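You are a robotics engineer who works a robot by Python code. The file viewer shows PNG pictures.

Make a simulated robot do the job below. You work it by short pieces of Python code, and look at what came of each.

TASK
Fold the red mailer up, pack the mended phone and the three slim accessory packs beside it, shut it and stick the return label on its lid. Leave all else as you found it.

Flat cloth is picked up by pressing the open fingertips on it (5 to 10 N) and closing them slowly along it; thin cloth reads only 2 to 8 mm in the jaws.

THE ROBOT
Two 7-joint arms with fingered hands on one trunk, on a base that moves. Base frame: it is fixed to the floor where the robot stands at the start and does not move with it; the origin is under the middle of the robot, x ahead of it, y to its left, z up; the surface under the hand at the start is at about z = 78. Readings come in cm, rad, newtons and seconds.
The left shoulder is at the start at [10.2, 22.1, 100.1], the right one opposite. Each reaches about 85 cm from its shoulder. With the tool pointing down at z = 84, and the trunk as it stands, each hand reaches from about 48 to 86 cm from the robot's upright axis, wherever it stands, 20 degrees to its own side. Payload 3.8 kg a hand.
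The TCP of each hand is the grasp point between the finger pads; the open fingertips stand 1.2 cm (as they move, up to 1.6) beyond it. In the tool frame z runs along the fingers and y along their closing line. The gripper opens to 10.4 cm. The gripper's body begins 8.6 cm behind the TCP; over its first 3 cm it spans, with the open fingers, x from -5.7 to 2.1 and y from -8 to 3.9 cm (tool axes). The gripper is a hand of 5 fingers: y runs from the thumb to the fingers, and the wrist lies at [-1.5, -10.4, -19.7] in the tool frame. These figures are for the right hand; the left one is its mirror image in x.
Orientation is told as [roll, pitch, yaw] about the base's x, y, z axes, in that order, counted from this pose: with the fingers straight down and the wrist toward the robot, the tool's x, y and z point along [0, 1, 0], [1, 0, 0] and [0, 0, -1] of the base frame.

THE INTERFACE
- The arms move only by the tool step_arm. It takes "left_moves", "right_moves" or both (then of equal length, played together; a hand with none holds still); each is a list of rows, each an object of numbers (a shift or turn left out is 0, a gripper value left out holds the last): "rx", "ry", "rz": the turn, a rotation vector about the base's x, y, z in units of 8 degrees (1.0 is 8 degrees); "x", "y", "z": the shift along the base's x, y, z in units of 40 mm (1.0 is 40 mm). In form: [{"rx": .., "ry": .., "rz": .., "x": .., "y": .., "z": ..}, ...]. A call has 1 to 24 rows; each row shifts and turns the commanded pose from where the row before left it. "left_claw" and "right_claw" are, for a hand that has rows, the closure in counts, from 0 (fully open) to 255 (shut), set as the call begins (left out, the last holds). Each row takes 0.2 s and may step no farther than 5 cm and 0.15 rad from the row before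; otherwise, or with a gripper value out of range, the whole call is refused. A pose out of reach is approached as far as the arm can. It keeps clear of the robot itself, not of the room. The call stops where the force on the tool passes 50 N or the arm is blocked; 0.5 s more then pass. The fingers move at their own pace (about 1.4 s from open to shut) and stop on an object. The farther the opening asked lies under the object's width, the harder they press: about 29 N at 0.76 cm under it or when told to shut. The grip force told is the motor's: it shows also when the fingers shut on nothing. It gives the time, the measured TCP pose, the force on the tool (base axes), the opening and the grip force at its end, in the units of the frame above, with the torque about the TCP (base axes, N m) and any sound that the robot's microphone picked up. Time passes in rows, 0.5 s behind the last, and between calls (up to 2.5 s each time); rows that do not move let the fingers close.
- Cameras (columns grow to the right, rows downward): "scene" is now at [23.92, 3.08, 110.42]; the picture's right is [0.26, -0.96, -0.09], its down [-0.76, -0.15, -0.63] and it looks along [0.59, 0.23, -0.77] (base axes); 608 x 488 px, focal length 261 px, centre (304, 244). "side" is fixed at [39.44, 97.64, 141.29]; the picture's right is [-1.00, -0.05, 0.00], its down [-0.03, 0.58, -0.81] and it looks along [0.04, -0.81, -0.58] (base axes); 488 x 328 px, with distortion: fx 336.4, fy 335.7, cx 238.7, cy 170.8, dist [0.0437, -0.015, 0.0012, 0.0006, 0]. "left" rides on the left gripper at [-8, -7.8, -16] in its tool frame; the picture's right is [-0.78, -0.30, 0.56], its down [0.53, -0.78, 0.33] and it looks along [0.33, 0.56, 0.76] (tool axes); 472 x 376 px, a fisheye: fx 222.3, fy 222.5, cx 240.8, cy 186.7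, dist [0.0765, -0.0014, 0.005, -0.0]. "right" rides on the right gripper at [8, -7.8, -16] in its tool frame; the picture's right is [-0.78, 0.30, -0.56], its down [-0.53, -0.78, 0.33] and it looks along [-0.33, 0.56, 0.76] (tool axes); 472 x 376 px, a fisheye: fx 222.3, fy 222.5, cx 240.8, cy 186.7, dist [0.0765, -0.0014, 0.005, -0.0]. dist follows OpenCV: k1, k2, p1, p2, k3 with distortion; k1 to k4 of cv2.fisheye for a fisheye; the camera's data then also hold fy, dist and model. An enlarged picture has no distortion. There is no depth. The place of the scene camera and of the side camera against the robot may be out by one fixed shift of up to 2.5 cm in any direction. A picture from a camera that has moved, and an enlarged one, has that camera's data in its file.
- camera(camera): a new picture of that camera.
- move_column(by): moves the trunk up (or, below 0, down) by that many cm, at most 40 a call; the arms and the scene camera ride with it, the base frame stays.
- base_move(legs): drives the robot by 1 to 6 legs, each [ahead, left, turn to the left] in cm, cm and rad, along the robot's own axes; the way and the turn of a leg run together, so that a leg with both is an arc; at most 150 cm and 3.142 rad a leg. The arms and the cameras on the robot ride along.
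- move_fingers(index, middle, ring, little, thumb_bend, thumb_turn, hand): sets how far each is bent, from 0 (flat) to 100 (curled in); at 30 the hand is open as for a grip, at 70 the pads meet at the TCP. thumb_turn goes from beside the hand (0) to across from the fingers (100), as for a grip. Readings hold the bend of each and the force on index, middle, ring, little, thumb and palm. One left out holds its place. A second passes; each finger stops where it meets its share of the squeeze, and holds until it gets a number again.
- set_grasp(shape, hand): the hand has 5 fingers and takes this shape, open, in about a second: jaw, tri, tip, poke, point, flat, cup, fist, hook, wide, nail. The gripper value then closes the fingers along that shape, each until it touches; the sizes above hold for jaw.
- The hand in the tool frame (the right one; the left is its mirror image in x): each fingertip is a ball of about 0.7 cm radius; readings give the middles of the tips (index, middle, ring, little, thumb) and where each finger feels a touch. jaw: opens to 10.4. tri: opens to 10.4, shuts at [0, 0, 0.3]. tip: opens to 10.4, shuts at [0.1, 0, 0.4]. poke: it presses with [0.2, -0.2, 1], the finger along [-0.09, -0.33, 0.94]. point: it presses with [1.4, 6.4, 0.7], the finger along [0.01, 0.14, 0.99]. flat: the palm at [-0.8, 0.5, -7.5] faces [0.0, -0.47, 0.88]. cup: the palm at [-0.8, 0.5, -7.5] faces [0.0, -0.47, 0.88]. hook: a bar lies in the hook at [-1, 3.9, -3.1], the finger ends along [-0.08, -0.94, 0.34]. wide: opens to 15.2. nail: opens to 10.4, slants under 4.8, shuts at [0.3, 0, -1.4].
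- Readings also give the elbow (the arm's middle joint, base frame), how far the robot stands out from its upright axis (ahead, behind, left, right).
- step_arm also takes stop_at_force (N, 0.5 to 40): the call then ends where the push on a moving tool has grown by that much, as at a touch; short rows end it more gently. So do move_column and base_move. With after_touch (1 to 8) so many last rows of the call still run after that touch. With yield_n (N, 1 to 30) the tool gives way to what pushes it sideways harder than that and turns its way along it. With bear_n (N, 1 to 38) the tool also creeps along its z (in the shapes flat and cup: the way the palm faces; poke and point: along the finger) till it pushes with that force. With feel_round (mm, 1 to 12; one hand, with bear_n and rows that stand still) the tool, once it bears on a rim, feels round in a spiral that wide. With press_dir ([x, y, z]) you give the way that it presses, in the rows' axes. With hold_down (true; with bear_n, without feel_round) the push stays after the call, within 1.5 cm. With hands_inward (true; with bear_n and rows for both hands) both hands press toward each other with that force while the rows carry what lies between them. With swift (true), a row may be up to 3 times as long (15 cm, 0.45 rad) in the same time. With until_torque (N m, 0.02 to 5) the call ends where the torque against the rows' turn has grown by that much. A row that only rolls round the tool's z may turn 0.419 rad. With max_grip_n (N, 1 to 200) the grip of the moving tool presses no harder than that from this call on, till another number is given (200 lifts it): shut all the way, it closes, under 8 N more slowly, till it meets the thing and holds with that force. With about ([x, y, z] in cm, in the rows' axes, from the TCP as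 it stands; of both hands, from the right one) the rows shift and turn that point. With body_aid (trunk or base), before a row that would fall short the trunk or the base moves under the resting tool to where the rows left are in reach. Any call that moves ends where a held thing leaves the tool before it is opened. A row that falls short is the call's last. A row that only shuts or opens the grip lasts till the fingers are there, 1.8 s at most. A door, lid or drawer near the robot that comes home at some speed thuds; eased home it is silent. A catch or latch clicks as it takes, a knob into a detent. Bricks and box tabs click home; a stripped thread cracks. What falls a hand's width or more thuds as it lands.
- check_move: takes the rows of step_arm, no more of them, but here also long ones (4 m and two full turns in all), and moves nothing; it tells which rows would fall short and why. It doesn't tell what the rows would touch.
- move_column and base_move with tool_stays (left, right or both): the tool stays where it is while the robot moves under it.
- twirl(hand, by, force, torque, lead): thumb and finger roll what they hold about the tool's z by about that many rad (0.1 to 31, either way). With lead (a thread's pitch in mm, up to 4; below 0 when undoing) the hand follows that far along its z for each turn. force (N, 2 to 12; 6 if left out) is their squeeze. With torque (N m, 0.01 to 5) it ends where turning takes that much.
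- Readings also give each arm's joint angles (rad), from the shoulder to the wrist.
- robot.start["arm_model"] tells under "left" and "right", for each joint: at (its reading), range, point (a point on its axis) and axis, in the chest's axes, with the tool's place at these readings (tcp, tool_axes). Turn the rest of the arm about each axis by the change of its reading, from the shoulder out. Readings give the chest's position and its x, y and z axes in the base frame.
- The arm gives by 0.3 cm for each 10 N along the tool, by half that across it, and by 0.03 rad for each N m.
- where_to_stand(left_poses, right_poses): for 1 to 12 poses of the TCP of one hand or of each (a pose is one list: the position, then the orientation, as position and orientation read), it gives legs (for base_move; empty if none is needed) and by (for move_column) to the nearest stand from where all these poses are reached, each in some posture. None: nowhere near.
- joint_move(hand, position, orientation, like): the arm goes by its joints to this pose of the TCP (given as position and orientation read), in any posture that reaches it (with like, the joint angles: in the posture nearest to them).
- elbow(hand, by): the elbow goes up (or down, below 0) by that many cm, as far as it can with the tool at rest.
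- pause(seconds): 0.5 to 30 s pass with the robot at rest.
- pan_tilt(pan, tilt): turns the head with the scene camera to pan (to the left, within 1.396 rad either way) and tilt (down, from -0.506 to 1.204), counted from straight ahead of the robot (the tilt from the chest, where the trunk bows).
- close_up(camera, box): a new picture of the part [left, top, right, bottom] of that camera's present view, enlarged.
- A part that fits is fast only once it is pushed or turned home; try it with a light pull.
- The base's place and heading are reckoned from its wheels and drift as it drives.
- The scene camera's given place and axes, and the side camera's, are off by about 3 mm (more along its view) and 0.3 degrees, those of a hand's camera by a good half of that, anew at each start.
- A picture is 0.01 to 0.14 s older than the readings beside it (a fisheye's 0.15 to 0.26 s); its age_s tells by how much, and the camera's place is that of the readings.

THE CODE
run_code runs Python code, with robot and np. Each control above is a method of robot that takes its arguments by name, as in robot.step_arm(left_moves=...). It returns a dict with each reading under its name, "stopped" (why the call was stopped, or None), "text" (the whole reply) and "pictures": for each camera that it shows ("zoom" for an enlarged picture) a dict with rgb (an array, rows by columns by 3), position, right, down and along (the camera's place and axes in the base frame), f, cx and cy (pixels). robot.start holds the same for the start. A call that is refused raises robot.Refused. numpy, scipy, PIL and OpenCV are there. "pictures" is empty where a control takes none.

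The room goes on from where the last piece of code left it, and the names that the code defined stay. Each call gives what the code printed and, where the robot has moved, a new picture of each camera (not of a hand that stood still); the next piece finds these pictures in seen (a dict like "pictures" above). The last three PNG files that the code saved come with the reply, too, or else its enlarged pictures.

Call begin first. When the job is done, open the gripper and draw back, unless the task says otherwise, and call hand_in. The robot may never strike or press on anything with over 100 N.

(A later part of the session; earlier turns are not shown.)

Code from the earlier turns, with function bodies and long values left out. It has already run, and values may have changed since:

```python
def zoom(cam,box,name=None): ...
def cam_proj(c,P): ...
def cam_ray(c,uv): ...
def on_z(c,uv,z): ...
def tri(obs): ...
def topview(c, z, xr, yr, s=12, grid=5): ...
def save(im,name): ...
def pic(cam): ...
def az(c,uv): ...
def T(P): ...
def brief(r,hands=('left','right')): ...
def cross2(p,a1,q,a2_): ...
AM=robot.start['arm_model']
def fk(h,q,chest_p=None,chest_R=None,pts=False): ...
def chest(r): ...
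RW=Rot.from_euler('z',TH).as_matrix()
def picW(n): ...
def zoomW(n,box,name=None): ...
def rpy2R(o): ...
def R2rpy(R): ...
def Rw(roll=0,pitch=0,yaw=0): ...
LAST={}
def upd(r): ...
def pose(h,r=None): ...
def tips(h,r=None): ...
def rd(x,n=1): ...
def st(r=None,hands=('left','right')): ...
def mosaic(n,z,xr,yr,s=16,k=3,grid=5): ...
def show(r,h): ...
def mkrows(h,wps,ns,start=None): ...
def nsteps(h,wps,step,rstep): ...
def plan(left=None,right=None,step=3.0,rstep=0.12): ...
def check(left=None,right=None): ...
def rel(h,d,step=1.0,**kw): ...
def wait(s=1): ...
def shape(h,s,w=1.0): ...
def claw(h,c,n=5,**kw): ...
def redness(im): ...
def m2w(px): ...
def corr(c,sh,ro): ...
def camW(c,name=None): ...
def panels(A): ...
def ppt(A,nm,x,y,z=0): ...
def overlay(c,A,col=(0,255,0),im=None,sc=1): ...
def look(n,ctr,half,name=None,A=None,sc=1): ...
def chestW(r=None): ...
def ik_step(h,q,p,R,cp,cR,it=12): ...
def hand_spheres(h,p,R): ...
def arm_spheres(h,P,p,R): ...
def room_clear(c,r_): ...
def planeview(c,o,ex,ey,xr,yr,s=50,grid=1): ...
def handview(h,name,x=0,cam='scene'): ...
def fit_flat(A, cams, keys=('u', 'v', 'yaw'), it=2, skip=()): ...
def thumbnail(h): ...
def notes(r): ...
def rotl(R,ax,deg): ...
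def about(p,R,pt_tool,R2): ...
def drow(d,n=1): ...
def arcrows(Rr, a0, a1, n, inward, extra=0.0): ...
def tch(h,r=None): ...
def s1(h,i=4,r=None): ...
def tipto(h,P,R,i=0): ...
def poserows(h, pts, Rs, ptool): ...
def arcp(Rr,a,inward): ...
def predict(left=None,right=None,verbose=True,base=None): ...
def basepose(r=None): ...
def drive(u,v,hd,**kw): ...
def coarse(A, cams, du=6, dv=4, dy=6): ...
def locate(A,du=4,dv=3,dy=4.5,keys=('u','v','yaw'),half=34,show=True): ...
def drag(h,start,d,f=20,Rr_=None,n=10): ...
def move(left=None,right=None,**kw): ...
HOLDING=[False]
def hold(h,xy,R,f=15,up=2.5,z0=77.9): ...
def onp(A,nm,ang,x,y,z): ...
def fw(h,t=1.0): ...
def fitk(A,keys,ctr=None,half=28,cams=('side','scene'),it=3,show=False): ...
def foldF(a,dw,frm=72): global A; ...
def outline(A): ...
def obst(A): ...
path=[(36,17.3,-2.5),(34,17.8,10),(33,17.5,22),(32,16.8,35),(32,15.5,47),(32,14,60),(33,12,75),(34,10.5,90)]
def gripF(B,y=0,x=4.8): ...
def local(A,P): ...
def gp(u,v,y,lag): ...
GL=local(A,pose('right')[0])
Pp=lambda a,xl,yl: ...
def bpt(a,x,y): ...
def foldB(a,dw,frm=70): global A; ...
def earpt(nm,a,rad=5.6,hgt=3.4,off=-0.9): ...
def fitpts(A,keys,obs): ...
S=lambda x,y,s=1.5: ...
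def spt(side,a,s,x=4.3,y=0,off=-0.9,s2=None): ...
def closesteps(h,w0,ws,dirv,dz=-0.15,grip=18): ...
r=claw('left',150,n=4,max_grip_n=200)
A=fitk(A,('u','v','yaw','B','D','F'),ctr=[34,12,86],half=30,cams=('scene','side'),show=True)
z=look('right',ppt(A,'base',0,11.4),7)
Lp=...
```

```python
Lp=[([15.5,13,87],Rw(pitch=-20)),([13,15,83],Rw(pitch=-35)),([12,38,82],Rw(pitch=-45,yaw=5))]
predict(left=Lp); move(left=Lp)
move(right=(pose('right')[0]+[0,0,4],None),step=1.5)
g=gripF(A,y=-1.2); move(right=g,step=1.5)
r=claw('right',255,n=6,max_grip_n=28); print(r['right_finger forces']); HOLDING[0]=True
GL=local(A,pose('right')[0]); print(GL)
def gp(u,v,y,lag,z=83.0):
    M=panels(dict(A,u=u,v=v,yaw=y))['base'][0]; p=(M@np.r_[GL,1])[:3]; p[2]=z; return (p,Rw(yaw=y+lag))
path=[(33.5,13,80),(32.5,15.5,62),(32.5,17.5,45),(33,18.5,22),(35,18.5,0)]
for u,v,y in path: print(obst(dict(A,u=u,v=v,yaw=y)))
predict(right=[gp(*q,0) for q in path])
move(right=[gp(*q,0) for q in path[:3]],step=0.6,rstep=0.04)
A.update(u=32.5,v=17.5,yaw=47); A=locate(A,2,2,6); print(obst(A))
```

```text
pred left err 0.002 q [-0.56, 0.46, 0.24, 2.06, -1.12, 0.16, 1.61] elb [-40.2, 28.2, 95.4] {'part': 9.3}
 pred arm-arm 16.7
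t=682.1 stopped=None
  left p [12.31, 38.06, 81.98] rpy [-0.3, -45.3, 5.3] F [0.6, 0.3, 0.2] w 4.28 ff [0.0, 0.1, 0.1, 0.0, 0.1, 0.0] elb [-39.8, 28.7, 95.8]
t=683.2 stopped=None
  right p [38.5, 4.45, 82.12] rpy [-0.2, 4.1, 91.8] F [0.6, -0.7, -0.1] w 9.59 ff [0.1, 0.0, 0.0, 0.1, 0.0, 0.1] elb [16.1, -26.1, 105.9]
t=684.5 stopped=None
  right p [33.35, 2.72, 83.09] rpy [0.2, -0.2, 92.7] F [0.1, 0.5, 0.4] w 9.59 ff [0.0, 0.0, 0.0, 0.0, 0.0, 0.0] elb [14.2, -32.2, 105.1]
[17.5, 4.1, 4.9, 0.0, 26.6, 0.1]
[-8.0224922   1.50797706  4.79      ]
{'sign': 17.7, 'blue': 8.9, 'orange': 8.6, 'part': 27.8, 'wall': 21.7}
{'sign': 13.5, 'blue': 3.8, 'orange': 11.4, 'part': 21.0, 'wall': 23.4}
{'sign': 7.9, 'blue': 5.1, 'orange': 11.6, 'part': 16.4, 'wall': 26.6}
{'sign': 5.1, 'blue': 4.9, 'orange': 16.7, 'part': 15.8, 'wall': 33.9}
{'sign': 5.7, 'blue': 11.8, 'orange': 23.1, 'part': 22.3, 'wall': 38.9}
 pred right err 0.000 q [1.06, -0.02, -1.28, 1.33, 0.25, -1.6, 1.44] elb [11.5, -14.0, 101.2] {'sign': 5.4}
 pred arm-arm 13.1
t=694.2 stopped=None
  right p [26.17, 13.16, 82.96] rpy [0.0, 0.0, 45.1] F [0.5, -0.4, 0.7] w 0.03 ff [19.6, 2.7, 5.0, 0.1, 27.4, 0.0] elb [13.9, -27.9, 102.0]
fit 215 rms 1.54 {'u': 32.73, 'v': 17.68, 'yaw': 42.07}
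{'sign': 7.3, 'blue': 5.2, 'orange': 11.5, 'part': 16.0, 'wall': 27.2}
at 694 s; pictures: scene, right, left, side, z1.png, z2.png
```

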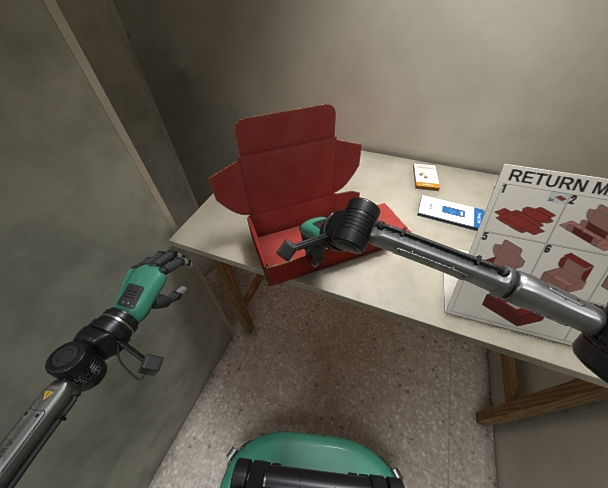

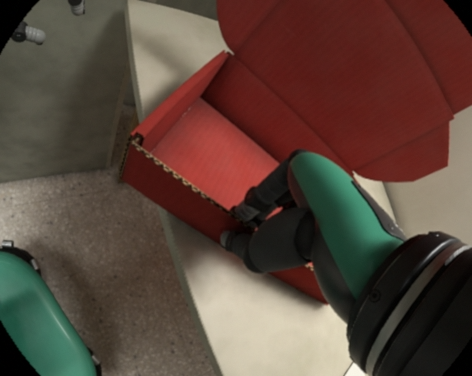

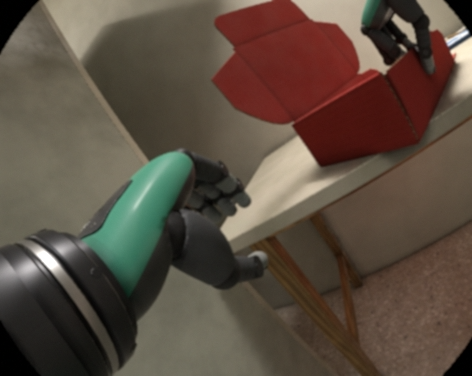

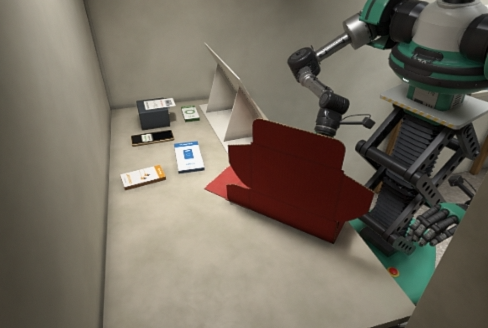

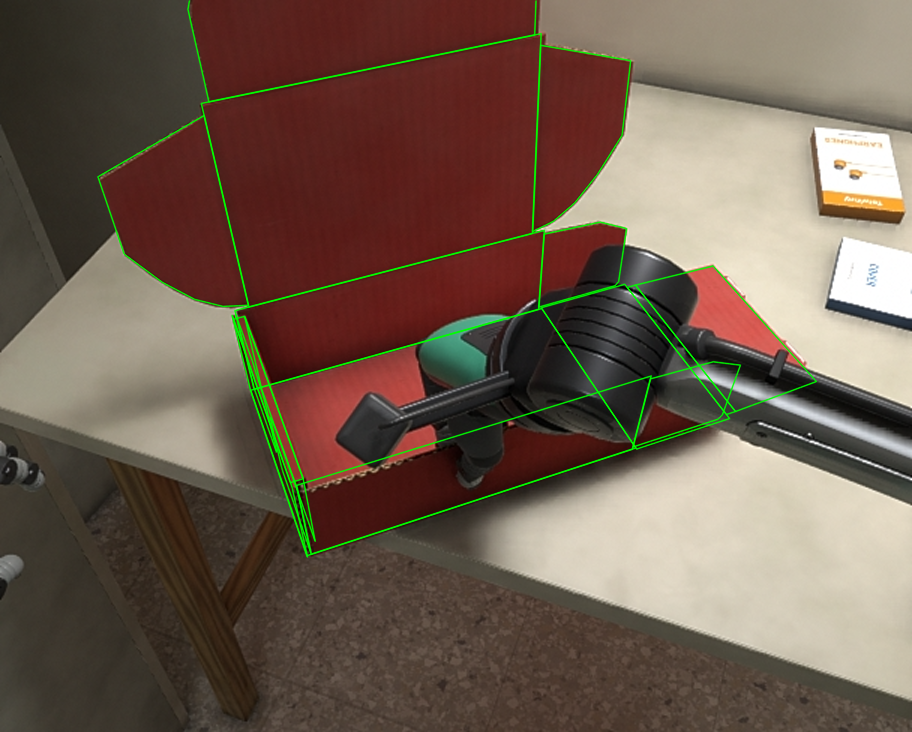

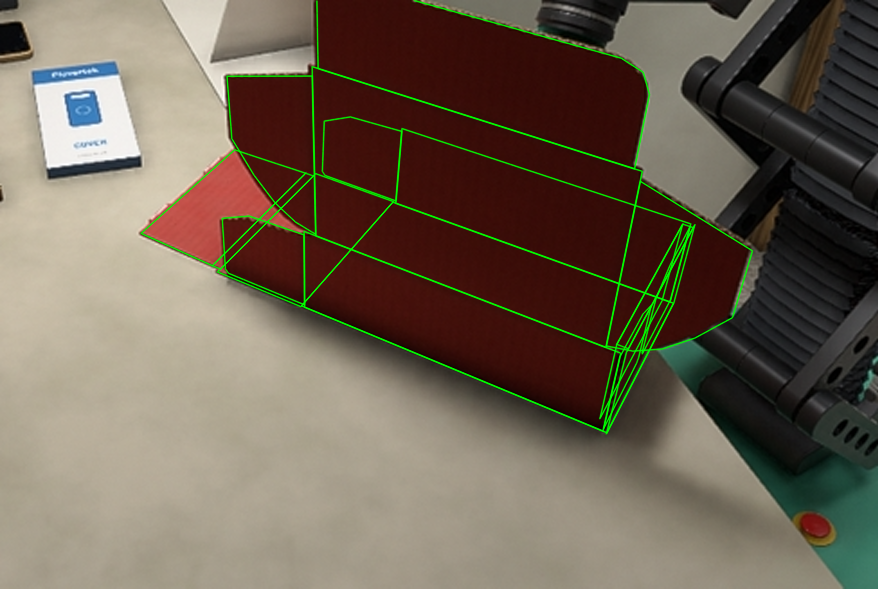

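```python
GL=local(A,pose('right')[0])
move(right=[gp(*q,3) for q in path[3:]],step=0.6,rstep=0.04)
HOLDING[0]=False; claw('right',110,n=5,max_grip_n=200)
move(right=(pose('right')[0]+[0,0,9],None),step=2.5)
move(right=([18,-14,98],Rw(pitch=-15,yaw=10)))
drive(-19,-3.5,-2,tool_stays='both')
upd(robot.pan_tilt(pan=0.25,tilt=0.72))
A.update(u=35,v=18.5,yaw=0); A=locate(A,2,2,6)
```

```text
t=698.5 stopped=None
  right p [26.94, 19.58, 82.79] rpy [0.1, 0.3, 3.2] F [-0.1, -0.3, 0.8] w 0.03 ff [18.8, 2.5, 5.0, 0.9, 27.5, 0.1] elb [11.6, -14.9, 101.2]
t=702.2 stopped=None
  right p [26.91, 19.61, 91.96] rpy [0.1, 0.3, 3.0] F [0.1, -0.0, 0.1] w 5.74 ff [0.0, 0.0, 0.0, 0.0, 0.1, 0.0] elb [13.3, -14.5, 103.5]
 pred right err 0.388 q [0.57, 0.82, -0.41, 2.49, 0.57, -1.92, 0.92] elb [5.8, -40.5, 100.2] {'reach': -0.4}
 pred arm-arm 20.6
Traceback (most recent call last):
  File "code70", line 5, in <module>
    move(right=([18,-14,98],Rw(pitch=-15,yaw=10)))
    ~~~~^^^^^^^^^^^^^^^^^^^^^^^^^^^^^^^^^^^^^^^^^^
  File "code36", line 3, in move
    r=_mv(left,right,**kw)
  File "code31", line 8, in move
    predict(left,right); raise RuntimeError('guard %s arm-arm %.1f'%(bad,dm))
                         ^^^^^^^^^^^^^^^^^^^^^^^^^^^^^^^^^^^^^^^^^^^^^^^^^^^^
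RuntimeError: guard [('right', 'reach', np.float64(-0.39))] arm-arm 20.6
at 702 s; pictures: scene, right, side
```

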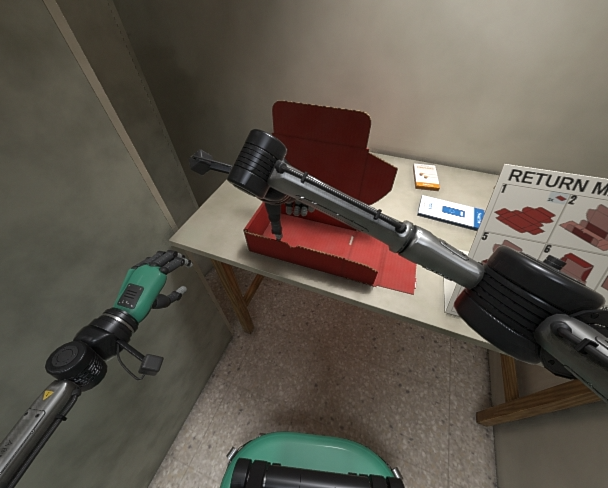

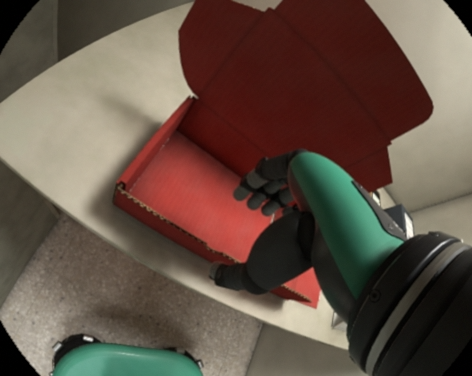

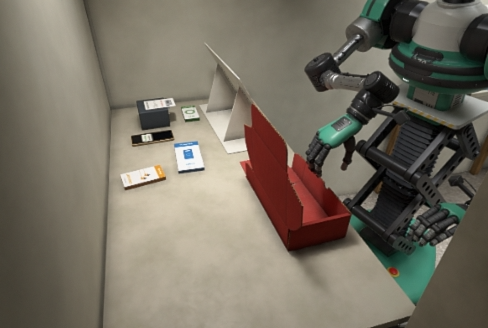

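```python
move(right=([26,-2,98],Rw(pitch=0,yaw=15)))
move(left=[([16,38,86],Rw(pitch=-35,yaw=0)),([22,34,93],Rw(pitch=-15,yaw=-5))])
drive(-19,-3.5,-2,tool_stays='both')
upd(robot.pan_tilt(pan=0.25,tilt=0.72))
move(right=([22,-20,98],Rw(pitch=0,yaw=20)))
A.update(u=35,v=18.5,yaw=0); A=locate(A,2,2,6)
```

```text
t=704.3 stopped=None
  right p [25.94, -1.94, 97.95] rpy [-0.1, -0.1, 14.9] F [0.1, 0.5, 0.2] w 5.74 ff [0.0, 0.1, 0.1, 0.1, 0.1, 0.0] elb [12.4, -35.9, 104.5]
 pred left err 0.001 q [-0.52, 2.1, 0.21, 2.11, 0.42, -0.29, 1.52] elb [-18.6, 45.9, 127.9] {'part': -2.5}
 pred arm-arm 19.7
Traceback (most recent call last):
  File "code71", line 2, in <module>
    move(left=[([16,38,86],Rw(pitch=-35,yaw=0)),([22,34,93],Rw(pitch=-15,yaw=-5))])
    ~~~~^^^^^^^^^^^^^^^^^^^^^^^^^^^^^^^^^^^^^^^^^^^^^^^^^^^^^^^^^^^^^^^^^^^^^^^^^^^
  File "code36", line 3, in move
    r=_mv(left,right,**kw)
  File "code31", line 8, in move
    predict(left,right); raise RuntimeError('guard %s arm-arm %.1f'%(bad,dm))
                         ^^^^^^^^^^^^^^^^^^^^^^^^^^^^^^^^^^^^^^^^^^^^^^^^^^^^
RuntimeError: guard [('left', 'part', np.float64(-2.48))] arm-arm 19.7
at 704 s; pictures: scene, right, side
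```

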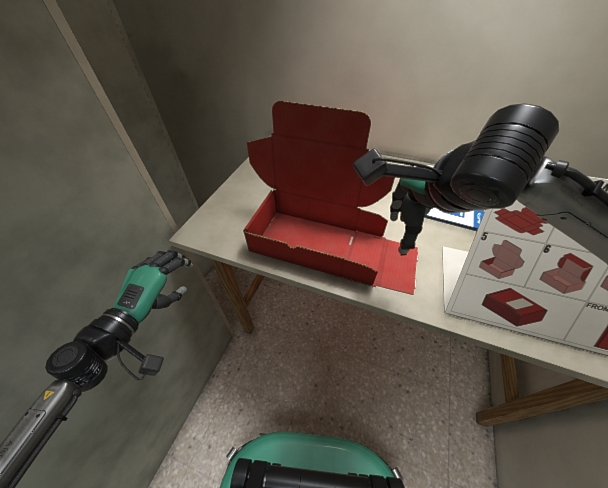

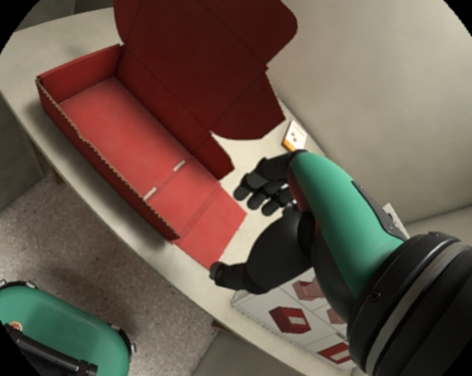

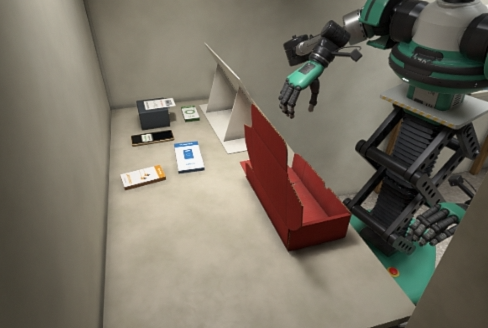

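```python
def postures(h,p,R,n=40,base=None,seed=0):
    cp,cR=base or chestW(); rng=np.random.default_rng(seed); out=[]
    nom=np.array([0.5,0.55,-0.6,1.9,0.4,-1.3,0.5]); rg=np.array(AM[h]['range'])
    for i in range(n):
        q0=np.clip(nom+rng.normal(0,0.6,7)*[1,.6,1,.5,1.3,1,1.3],rg[:,0],rg[:,1])
        q,e,P=ik_step(h,q0,np.asarray(p,float),R,cp,cR,it=60)
        if e<0.005: out.append((q,P))
    return out
def clear_q(h,q,base=None):
    cp,cR=base or chestW(); p,R,P,_=fk(h,q,cp,cR,True); mn={}
    for c,r_ in arm_spheres(h,P,p,R):
        for k,v in room_clear(c,r_).items(): mn[k]=min(mn.get(k,99),v)
    return mn,p,P
def best_posture(h,p,R,out_=12,base=None,n=40):
    cp,cR=base or chestW(); rg=np.array(AM[h]['range']); best=None; sg=1 if h=='left' else -1
    for q,P in postures(h,p,R,n,base):
        lat=sg*(cR.T@(P[3]-P[1]))[1]; mn=clear_q(h,q,base)[0]
        cost=abs(lat-out_)*0.3+np.sum(np.maximum(0.35-np.minimum(q-rg[:,0],rg[:,1]-q),0))*10+max(0,5-min(mn.values()))*2+0.8*abs(q[4])+0.3*abs(q[6])+(3 if q[5]>0 else 0)+max(0,P[3][2]-P[1][2]+8)*0.3
        if best is None or cost<best[0]: best=(cost,q,P[3],mn)
    return best
def jplan(h,p,R,out_=12):
    b=best_posture(h,p,R,out_); q0=np.array(LAST[h+'_joint angles']); mn={}; pts=[]
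    for t in np.linspace(0,1,13):
        m,pp,P=clear_q(h,q0+(b[1]-q0)*t); pts.append(pp)
        for k,v in m.items(): mn[k]=min(mn.get(k,99),round(float(v),1))
    print(' q',rd(b[1],2),'elb',rd(b[2]),mn); print(' path',rd(pts[::3],0))
    return b[1],mn
def jmove(h,p,R,q):
    r=upd(robot.joint_move(hand=h,position=[float(x) for x in RW@np.asarray(p,float)],orientation=[float(x) for x in R2rpy(RW@R)],like=[float(x) for x in q])); notes(r); st(r,(h,)); print('  q',r[h+'_joint angles']); return r
tp,tR=[19,30,92],Rw(pitch=-10,yaw=-5)
q,mn=jplan('left',tp,tR)
```

```text
q [0.17, 0.41, 0.04, 2.24, 0.59, -1.43, -0.06] elb [-21.6, 31.5, 90.9] {'part': 4.9, 'wall': 62.7, 'table': 16.2, 'sign': 45.3, 'rwall': 79.7}
 path [[13.0, 38.0, 82.0], [17.0, 44.0, 89.0], [19.0, 45.0, 90.0], [20.0, 40.0, 90.0], [19.0, 30.0, 92.0]]
at 704 s; pictures: none, as the robot has not moved
```

```python
jmove('left',tp,tR,q)
drive(-19,-3.5,-2,tool_stays='both')
upd(robot.pan_tilt(pan=0.25,tilt=0.72))
move(right=([22,-20,98],Rw(pitch=0,yaw=20)))
A.update(u=35,v=18.5,yaw=0); A=locate(A,2,2,6)
```

```text
t=708.1 stopped=None
  left p [18.97, 29.94, 92.08] rpy [-0.0, -10.1, -5.0] F [-1.0, 0.4, -0.6] w 4.27 ff [0.0, 0.1, 0.0, 0.0, 0.1, 0.0] elb [-21.5, 32.1, 91.1]
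  q [0.176, 0.429, 0.037, 2.241, 0.599, -1.424, -0.044]
t=711.9 stopped=None
  left p [19.2, 29.81, 92.1] rpy [-0.0, -10.1, -5.5] F [0.4, -0.4, 0.2] w 4.27 ff [0.1, 0.1, 0.0, 0.0, 0.0, 0.0] elb [-21.8, 30.6, 91.7]
  right p [26.26, -2.2, 97.93] rpy [-0.1, -0.1, 14.6] F [0.0, 0.7, 0.6] w 5.74 ff [0.0, 0.0, 0.0, 0.0, 0.0, 0.0] elb [8.5, -35.3, 104.5]
base [-19.5, -3.5, -2.3]
t=714.9 stopped=None
  right p [21.75, -19.88, 98.14] rpy [-0.1, -0.1, 20.1] F [-0.1, 0.0, -0.1] w 5.74 ff [0.1, 0.0, 0.0, 0.0, 0.0, 0.0] elb [-4.8, -51.2, 108.2]
fit 367 rms 1.60 {'u': 34.68, 'v': 18.75, 'yaw': 1.59}
at 715 s; pictures: scene, right, left, side, z1.png, z2.png
```

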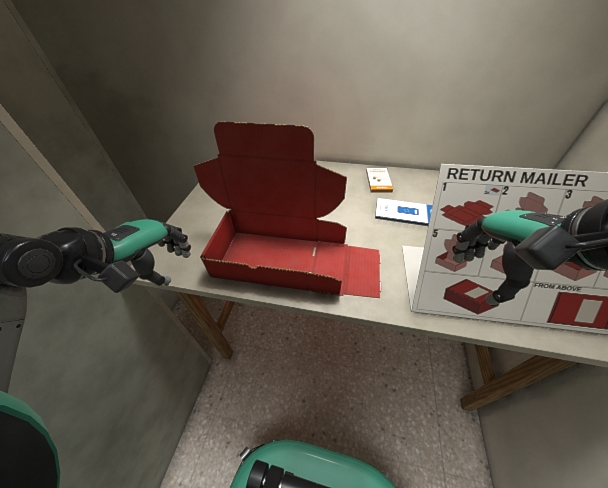

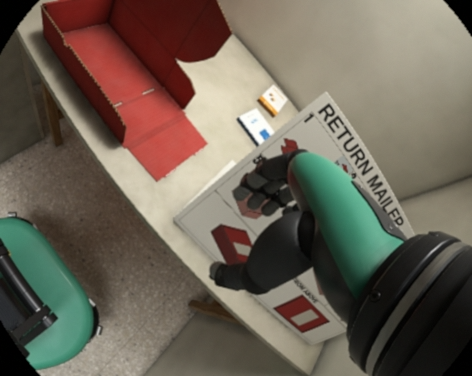

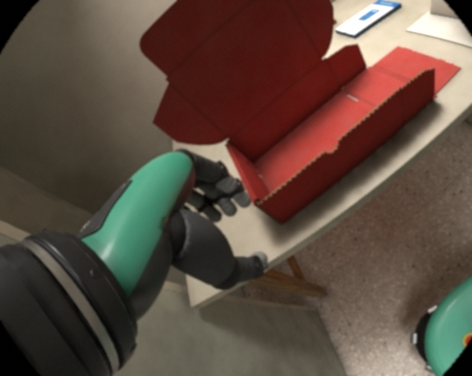

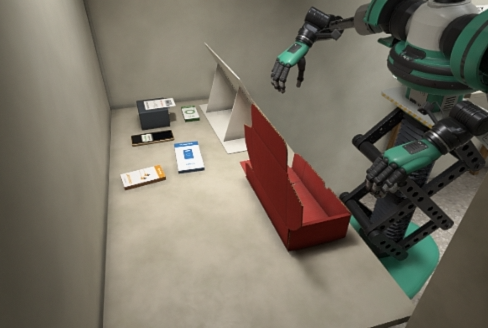

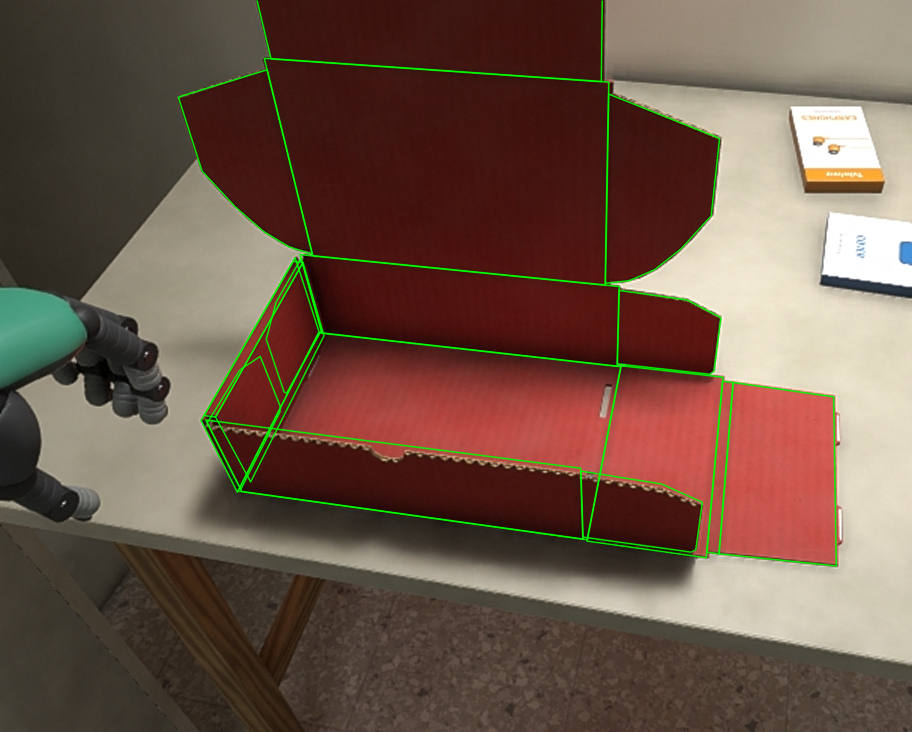

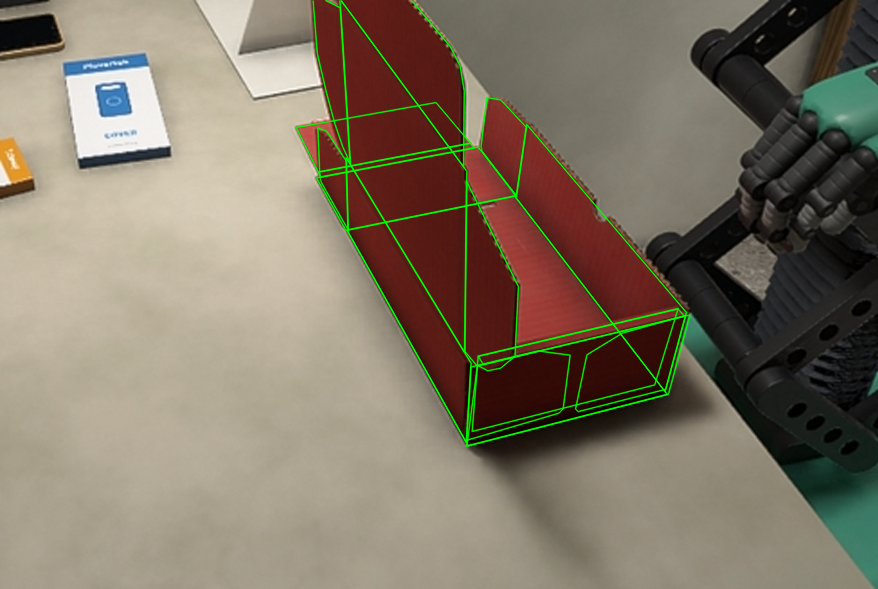

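```python
g=gripF(A,y=1.2)
move(left=[(g[0]+[0,0,9],g[1]),g],step=2)
r=claw('left',255,n=6,max_grip_n=28); print(r['left_finger forces']); HOLDING[0]=True
GL=local(A,pose('left')[0]); print(GL)
path=[(35,19,-15),(35,18.5,-32),(35,16.5,-50),(35,12,-68),(34.6,7,-80),(34.4,2.5,-90)]
for u,v,y in path: print(obst(dict(A,u=u,v=v,yaw=y)))
predict(left=[gp(*q,-8) for q in path])
move(left=[gp(*q,-6) for q in path[:3]],step=0.6,rstep=0.04)
A.update(u=35,v=16.5,yaw=-48); A=locate(A,2,2,6); print(obst(A))
```

```text
t=717.9 stopped=None
  left p [26.97, 17.22, 82.91] rpy [-0.1, -0.1, 1.8] F [0.0, -0.9, -0.2] w 4.27 ff [0.0, 0.0, 0.0, 0.0, 0.0, 0.1] elb [-11.9, 29.7, 90.2]
[16.2, 5.0, 2.7, 0.0, 24.0, 0.0]
[-7.74033691 -1.27875423  4.69      ]
{'sign': 5.3, 'blue': 16.4, 'orange': 26.9, 'part': 20.3, 'wall': 35.5}
{'sign': 6.2, 'blue': 20.1, 'orange': 28.8, 'part': 20.9, 'wall': 31.8}
{'sign': 11.0, 'blue': 20.7, 'orange': 26.1, 'part': 24.9, 'wall': 29.5}
{'sign': 12.5, 'blue': 15.4, 'orange': 18.4, 'part': 32.6, 'wall': 29.1}
{'sign': 10.6, 'blue': 8.7, 'orange': 14.1, 'part': 38.5, 'wall': 30.3}
{'sign': 7.6, 'blue': 2.2, 'orange': 14.7, 'part': 42.6, 'wall': 31.9}
 pred left err 0.000 q [0.77, 0.46, -0.46, 1.34, 1.28, -1.63, -1.28] elb [4.8, 29.6, 97.8] {'part': 8.3}
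 pred arm-arm 25.2
t=727.0 stopped=None
  left p [29.0, 21.64, 82.95] rpy [0.3, -0.1, -56.0] F [0.8, -0.7, -0.5] w 0.01 ff [19.8, 4.1, 2.0, 0.0, 25.7, 0.0] elb [-7.3, 36.8, 95.8]
fit 333 rms 2.14 {'u': 35.53, 'v': 16.91, 'yaw': -43.48}
{'sign': 8.0, 'blue': 20.3, 'orange': 27.0, 'part': 23.8, 'wall': 29.6}
at 727 s; pictures: scene, left, side, z1.png, z2.png
```

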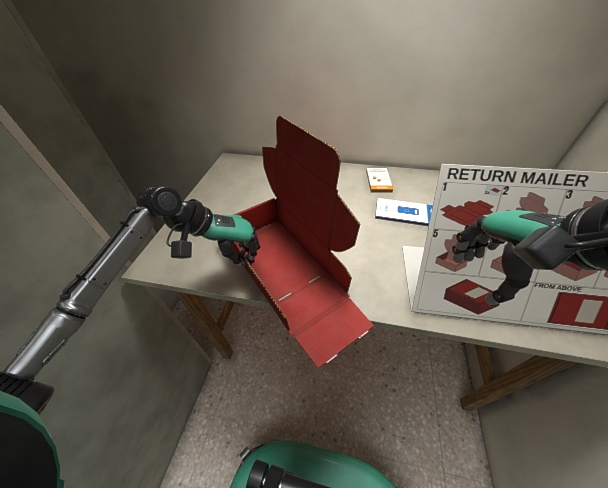

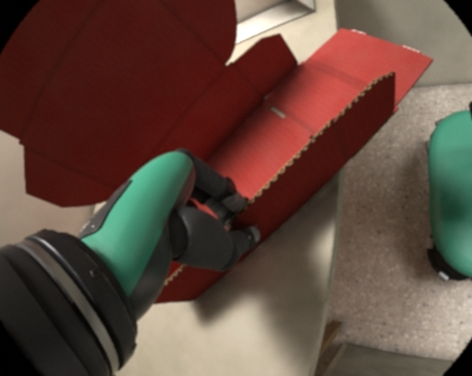

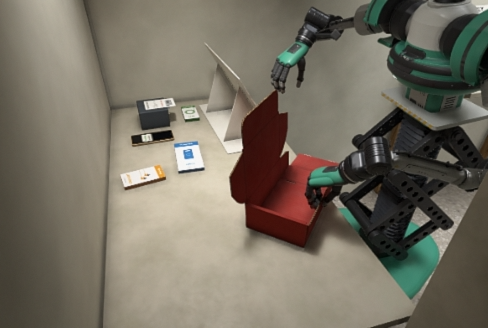

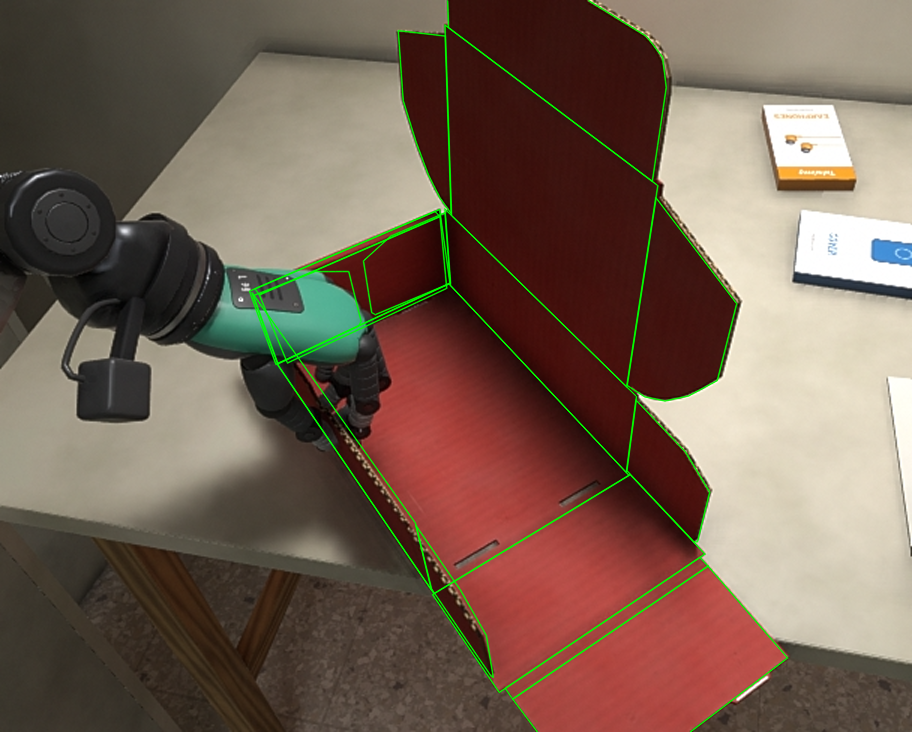

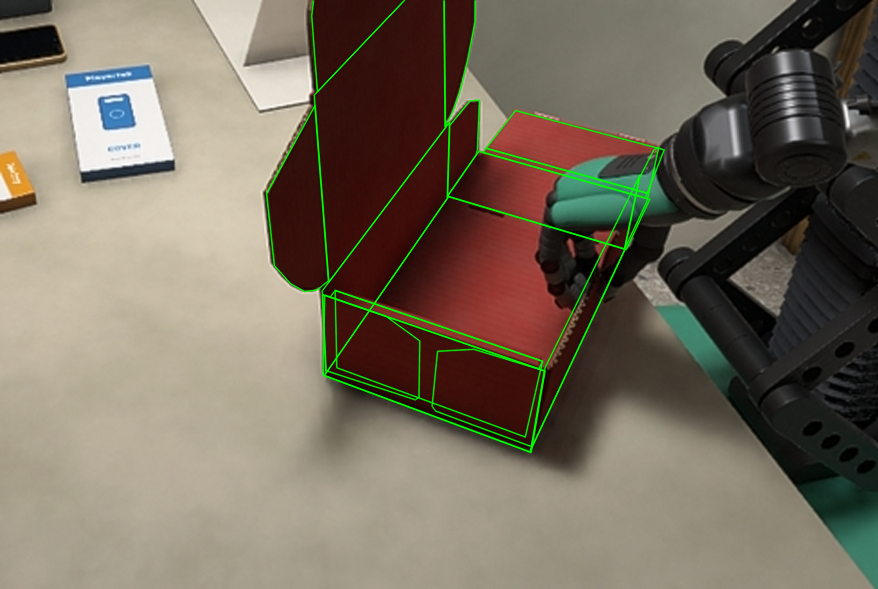

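```python
GL=local(A,pose('left')[0])
move(left=[gp(*q,-12) for q in [(35,15,-55),(35,12,-68),(34.6,8,-80),(34.4,4,-90)]],step=0.6,rstep=0.04)
HOLDING[0]=False; claw('left',0,n=6,max_grip_n=200)
A.update(u=34.4,v=4,yaw=-90); A=locate(A,2,2,6,show=False); print(obst(A))
c=ppt(A,'base',-6.2,4); Rh=rotl(Rw(yaw=A['yaw']),'x',4); print(c)
predict(left=[([c[0],c[1],83],Rh),([c[0],c[1],80],Rh)])
hold('left',c[:2],Rh,22,up=0,z0=80.3)
A=locate(A,0,keys=('u','v','yaw','B','F'))
```

```text
t=732.1 stopped=None
  left p [33.43, 12.0, 83.15] rpy [-0.2, -0.0, -102.3] F [0.0, 0.9, 0.1] w 0.02 ff [18.5, 3.9, 2.9, 0.1, 25.6, 0.0] elb [5.3, 30.3, 98.2]
fit 415 rms 2.27 {'u': 34.36, 'v': 4.46, 'yaw': -92.09}
{'sign': 9.2, 'blue': 3.3, 'orange': 15.0, 'part': 39.9, 'wall': 32.2}
[38.58344871 10.50999843 78.25      ]
 pred left err 0.000 q [0.92, 0.35, -0.51, 1.02, 1.16, -1.53, -1.34] elb [8.2, 26.2, 99.8] {'table': 8.1}
 pred arm-arm 30.2
t=739.1 stopped=None
  left p [38.55, 10.63, 79.55] rpy [1.1, 1.4, -92.3] F [-2.0, 5.1, 23.3] w 10.39 ff [0.1, 23.8, 0.0, 0.0, 0.0, 0.1] elb [7.6, 26.4, 99.6]
    [(1, [0.66, 6.15, 1.19])]
fit 430 rms 2.23 {'u': 34.34, 'v': 4.22, 'yaw': -91.94, 'B': 87.68, 'F': 87.42}
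at 739 s; pictures: scene, left, side, z1.png, z2.png
```

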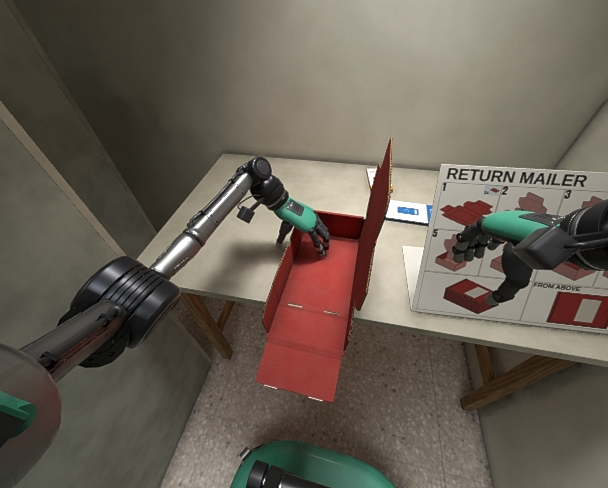

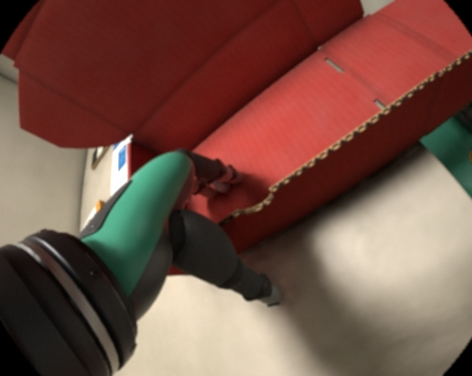

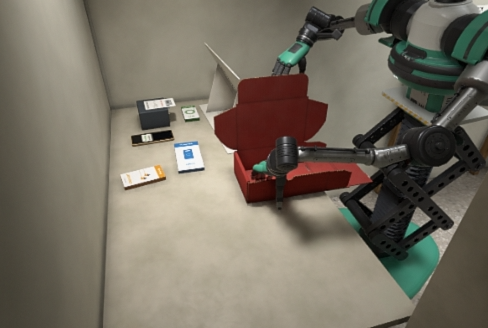

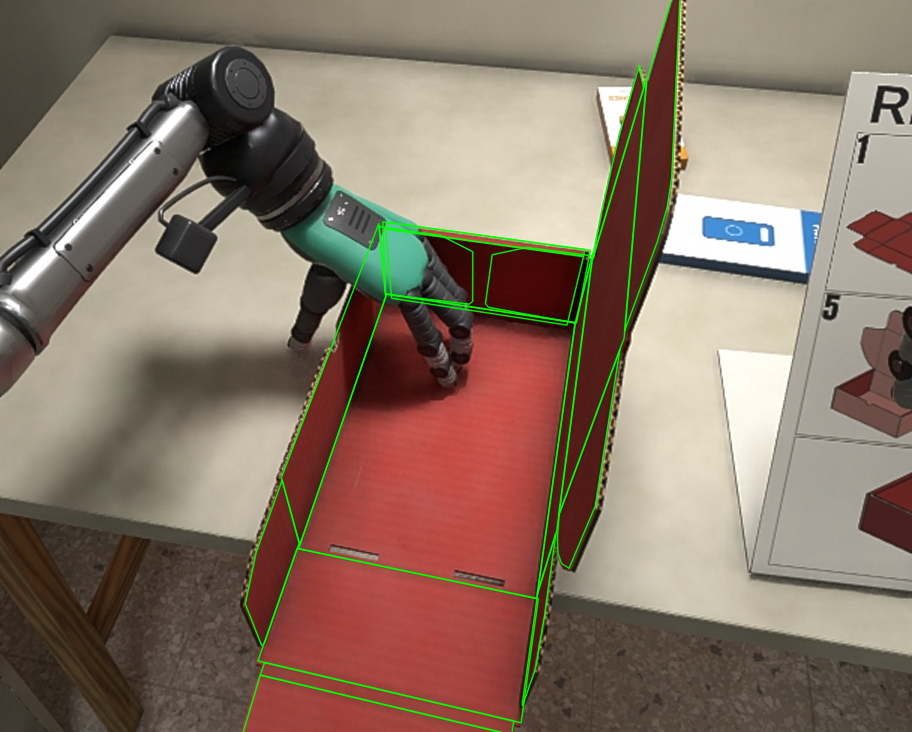

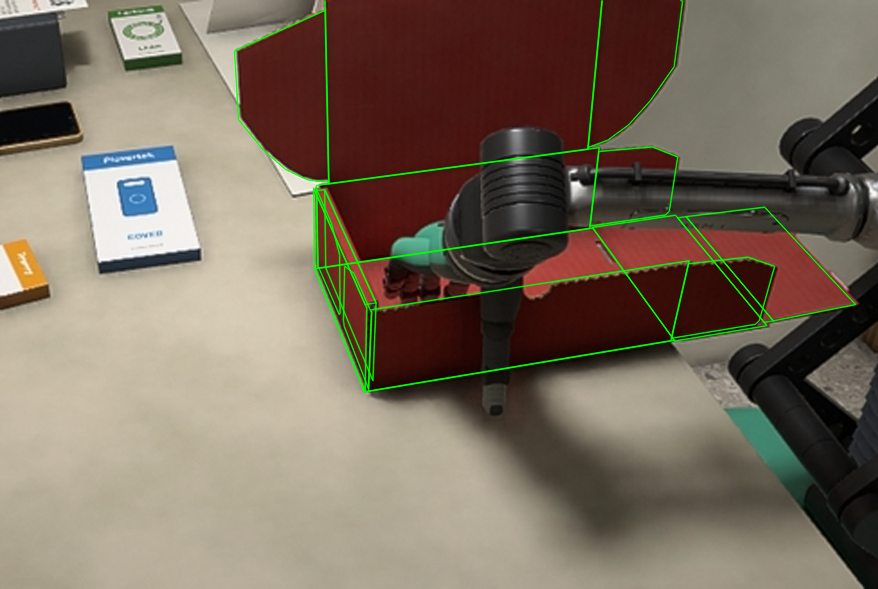

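```python
shape('right','point',2.5); print(LAST['right_fingertips'][0])
print(rd(earpt('BR',0)),rd(earpt('BR',110)),rd(earpt('FR',0)),rd(earpt('FR',110)))
Wa=[tipto('right',[21,-14,90],Rw(pitch=-12,yaw=18)),tipto('right',[17,-9,83],Rw(pitch=-28,yaw=14)),tipto('right',earpt('BR',-15),Rw(pitch=-30,yaw=10))]
Wp=[tipto('right',earpt('BR',a),Rw(pitch=-30,yaw=np.interp(a,[0,40,90],[10,0,-15]))) for a in np.arange(0,113,14)]
predict(right=Wa+Wp); check(right=Wa+Wp)
```

```text
[1.33, 6.12, -0.04]
[16.6, -4.0, 81.6] [23.4, 2.2, 81.9] [17.2, 13.6, 81.6] [23.6, 6.9, 81.9]
 pred right err 0.175 q [-0.01, -0.03, -1.06, 1.77, -1.24, -1.35, 1.29] elb [-18.1, -22.0, 88.2] {'table': 9.1, 'rwall': 3.3, 'reach': -0.2}
 pred arm-arm 6.1
right hand would fall short: row 1, 2, 3, 4, 5, 6, 7, 8, 9 (row 1: joint 4 at its end (1 is at the shoulder); short by 6.8 cm and 0.122 rad; another posture of the arm reaches the last pose; with body_aid the robot looks for a place from which the rows are in reach)
right fingertips at the last pose, as now bent (base frame): [[22.1, 9.7, 81.7], [13.5, 6.7, 83.2], [13.0, 5.2, 83.6], [12.9, 3.9, 83.9], [17.9, 9.8, 82.4]]
at 743 s; pictures: scene, right, side
```

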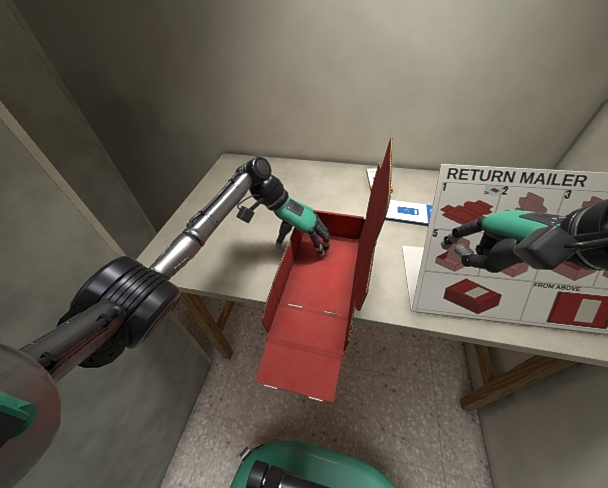

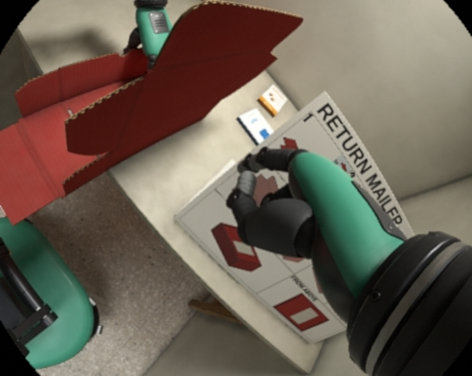

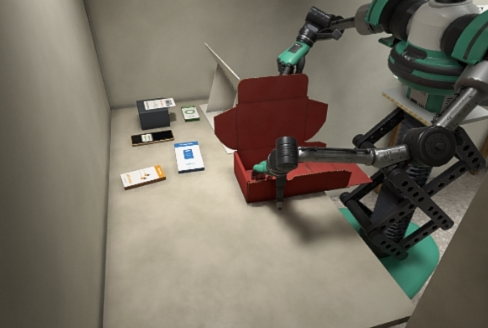

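```python
upd(robot.elbow(hand='right',by=-7)); st(None,('right',))
Wa=[tipto('right',[25.5,-12,88],Rw(pitch=-8,yaw=18)),tipto('right',[21,-10,83],Rw(pitch=-22,yaw=16)),tipto('right',earpt('BR',-15),Rw(pitch=-30,yaw=10))]
predict(right=Wa+Wp); check(right=Wa+Wp)
```

```text
t=744.4 stopped=None
  right p [21.6, -19.83, 98.18] rpy [-0.1, -0.2, 20.0] F [-1.1, 0.2, -0.1] w 0.0 ff [0.0, 0.1, 0.1, 0.0, 0.1, 0.0] elb [-4.7, -47.6, 101.9]
 pred right err 0.001 q [-0.13, -0.1, -0.97, 1.77, -1.34, -1.23, 1.26] elb [-21.0, -20.0, 89.0] {'table': 9.1, 'rwall': 7.4}
 pred arm-arm 6.1
every row is in reach
right fingertips at the last pose, as now bent (base frame): [[22.1, 9.7, 81.7], [13.4, 6.7, 83.2], [13.0, 5.2, 83.6], [12.9, 4.0, 83.9], [17.9, 9.8, 82.4]]
at 744 s; pictures: scene, side
```

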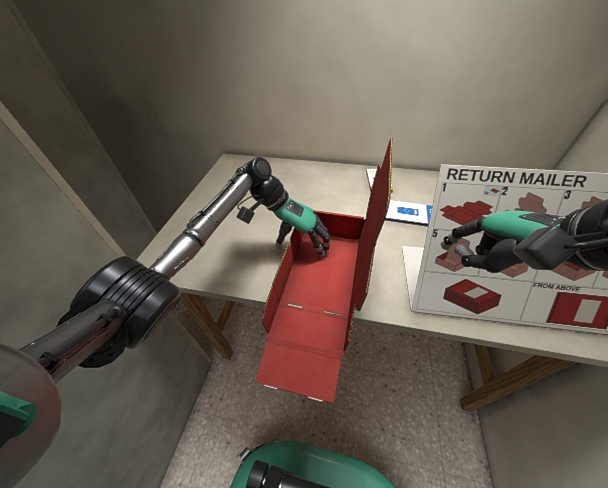

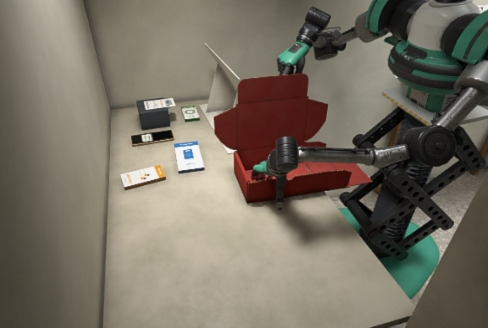

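```python
move(right=Wa,step=1.5); s1('right',0)
move(right=Wp,step=0.6,rstep=0.05); s1('right',0); wait(20); s1('right',0)
move(right=[tipto('right',earpt('BR',a),Rw(pitch=-30,yaw=-15)) for a in (100,90,80,70,60)],step=0.7,quiet=True); s1('right',0)
look('scene',[24,4,82],14,'z1.png',dict(A,BR=87),1.5)
Wa=[tipto('right',[12,3,83.5],Rw(pitch=-22,yaw=0)),tipto('right',[12.5,14.6,83.5],Rw(pitch=-20,yaw=3)),tipto('right',earpt('FR',-12,rad=5.9),Rw(pitch=-22,yaw=0))]
Wp=[tipto('right',earpt('FR',a,rad=5.9),Rw(pitch=-22,yaw=np.interp(a,[0,40,90],[0,4,8]))) for a in np.arange(0,113,14)]
predict(right=Wa+Wp); check(right=Wa+Wp)
```

```text
t=749.5 stopped=None
  right p [12.2, -8.1, 78.24] rpy [-0.1, -30.1, 10.3] F [0.2, 0.2, -0.2] w 0.0 ff [0.1, 0.0, 0.0, 0.0, 0.0, 0.0] elb [-25.1, -39.6, 93.6]
right tip [17.15, -5.85, 81.34] F [0.2, 0.2, -0.2] ff [0.1, 0.0, 0.0, 0.0, 0.0, 0.0] [(0, [0.55, -0.18, 0.44]), (1, [-1.01, -0.19, 0.41]), (2, [-2.66, -0.26, 0.05]), (3, [-4.21, -0.46, -1.18]), (4, [-0.02, -0.48, 0.12])] 
t=756.0 stopped=None
  right p [18.31, 2.31, 78.9] rpy [0.0, -29.8, -15.2] F [-1.3, -0.1, -0.1] w 9.59 ff [0.7, 0.0, 0.1, 0.1, 0.0, 0.0] elb [-14.7, -23.3, 88.4]
right tip [23.85, 2.2, 82.0] F [-1.3, -0.1, -0.1] ff [0.7, 0.0, 0.1, 0.1, 0.0, 0.0] [(0, [0.96, 6.77, 0.54])] 
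right tip [23.95, 2.3, 82.12] F [-0.1, 0.3, -0.3] ff [0.5, 0.0, 0.0, 0.0, 0.0, 0.0] [(0, [1.0, 6.95, 0.54])] 
right tip [18.61, 1.29, 81.74] F [-0.2, 1.0, -0.3] ff [0.0, 0.0, 0.0, 0.1, 0.0, 0.0] [(0, [1.0, 6.95, 0.54])] 
 pred right err 0.002 q [0.2, 0.19, -1.13, 1.97, -0.7, -1.25, 1.03] elb [-12.4, -28.5, 88.4] {'table': 9.1}
 pred arm-arm 2.9
every row is in reach
right fingertips at the last pose, as now bent (base frame): [[20.4, 14.1, 81.8], [13.9, 8.1, 84.5], [14.1, 6.6, 85.0], [14.5, 5.4, 85.3], [16.7, 12.7, 83.1]]
at 779 s; pictures: scene, right, side, z1.png
```

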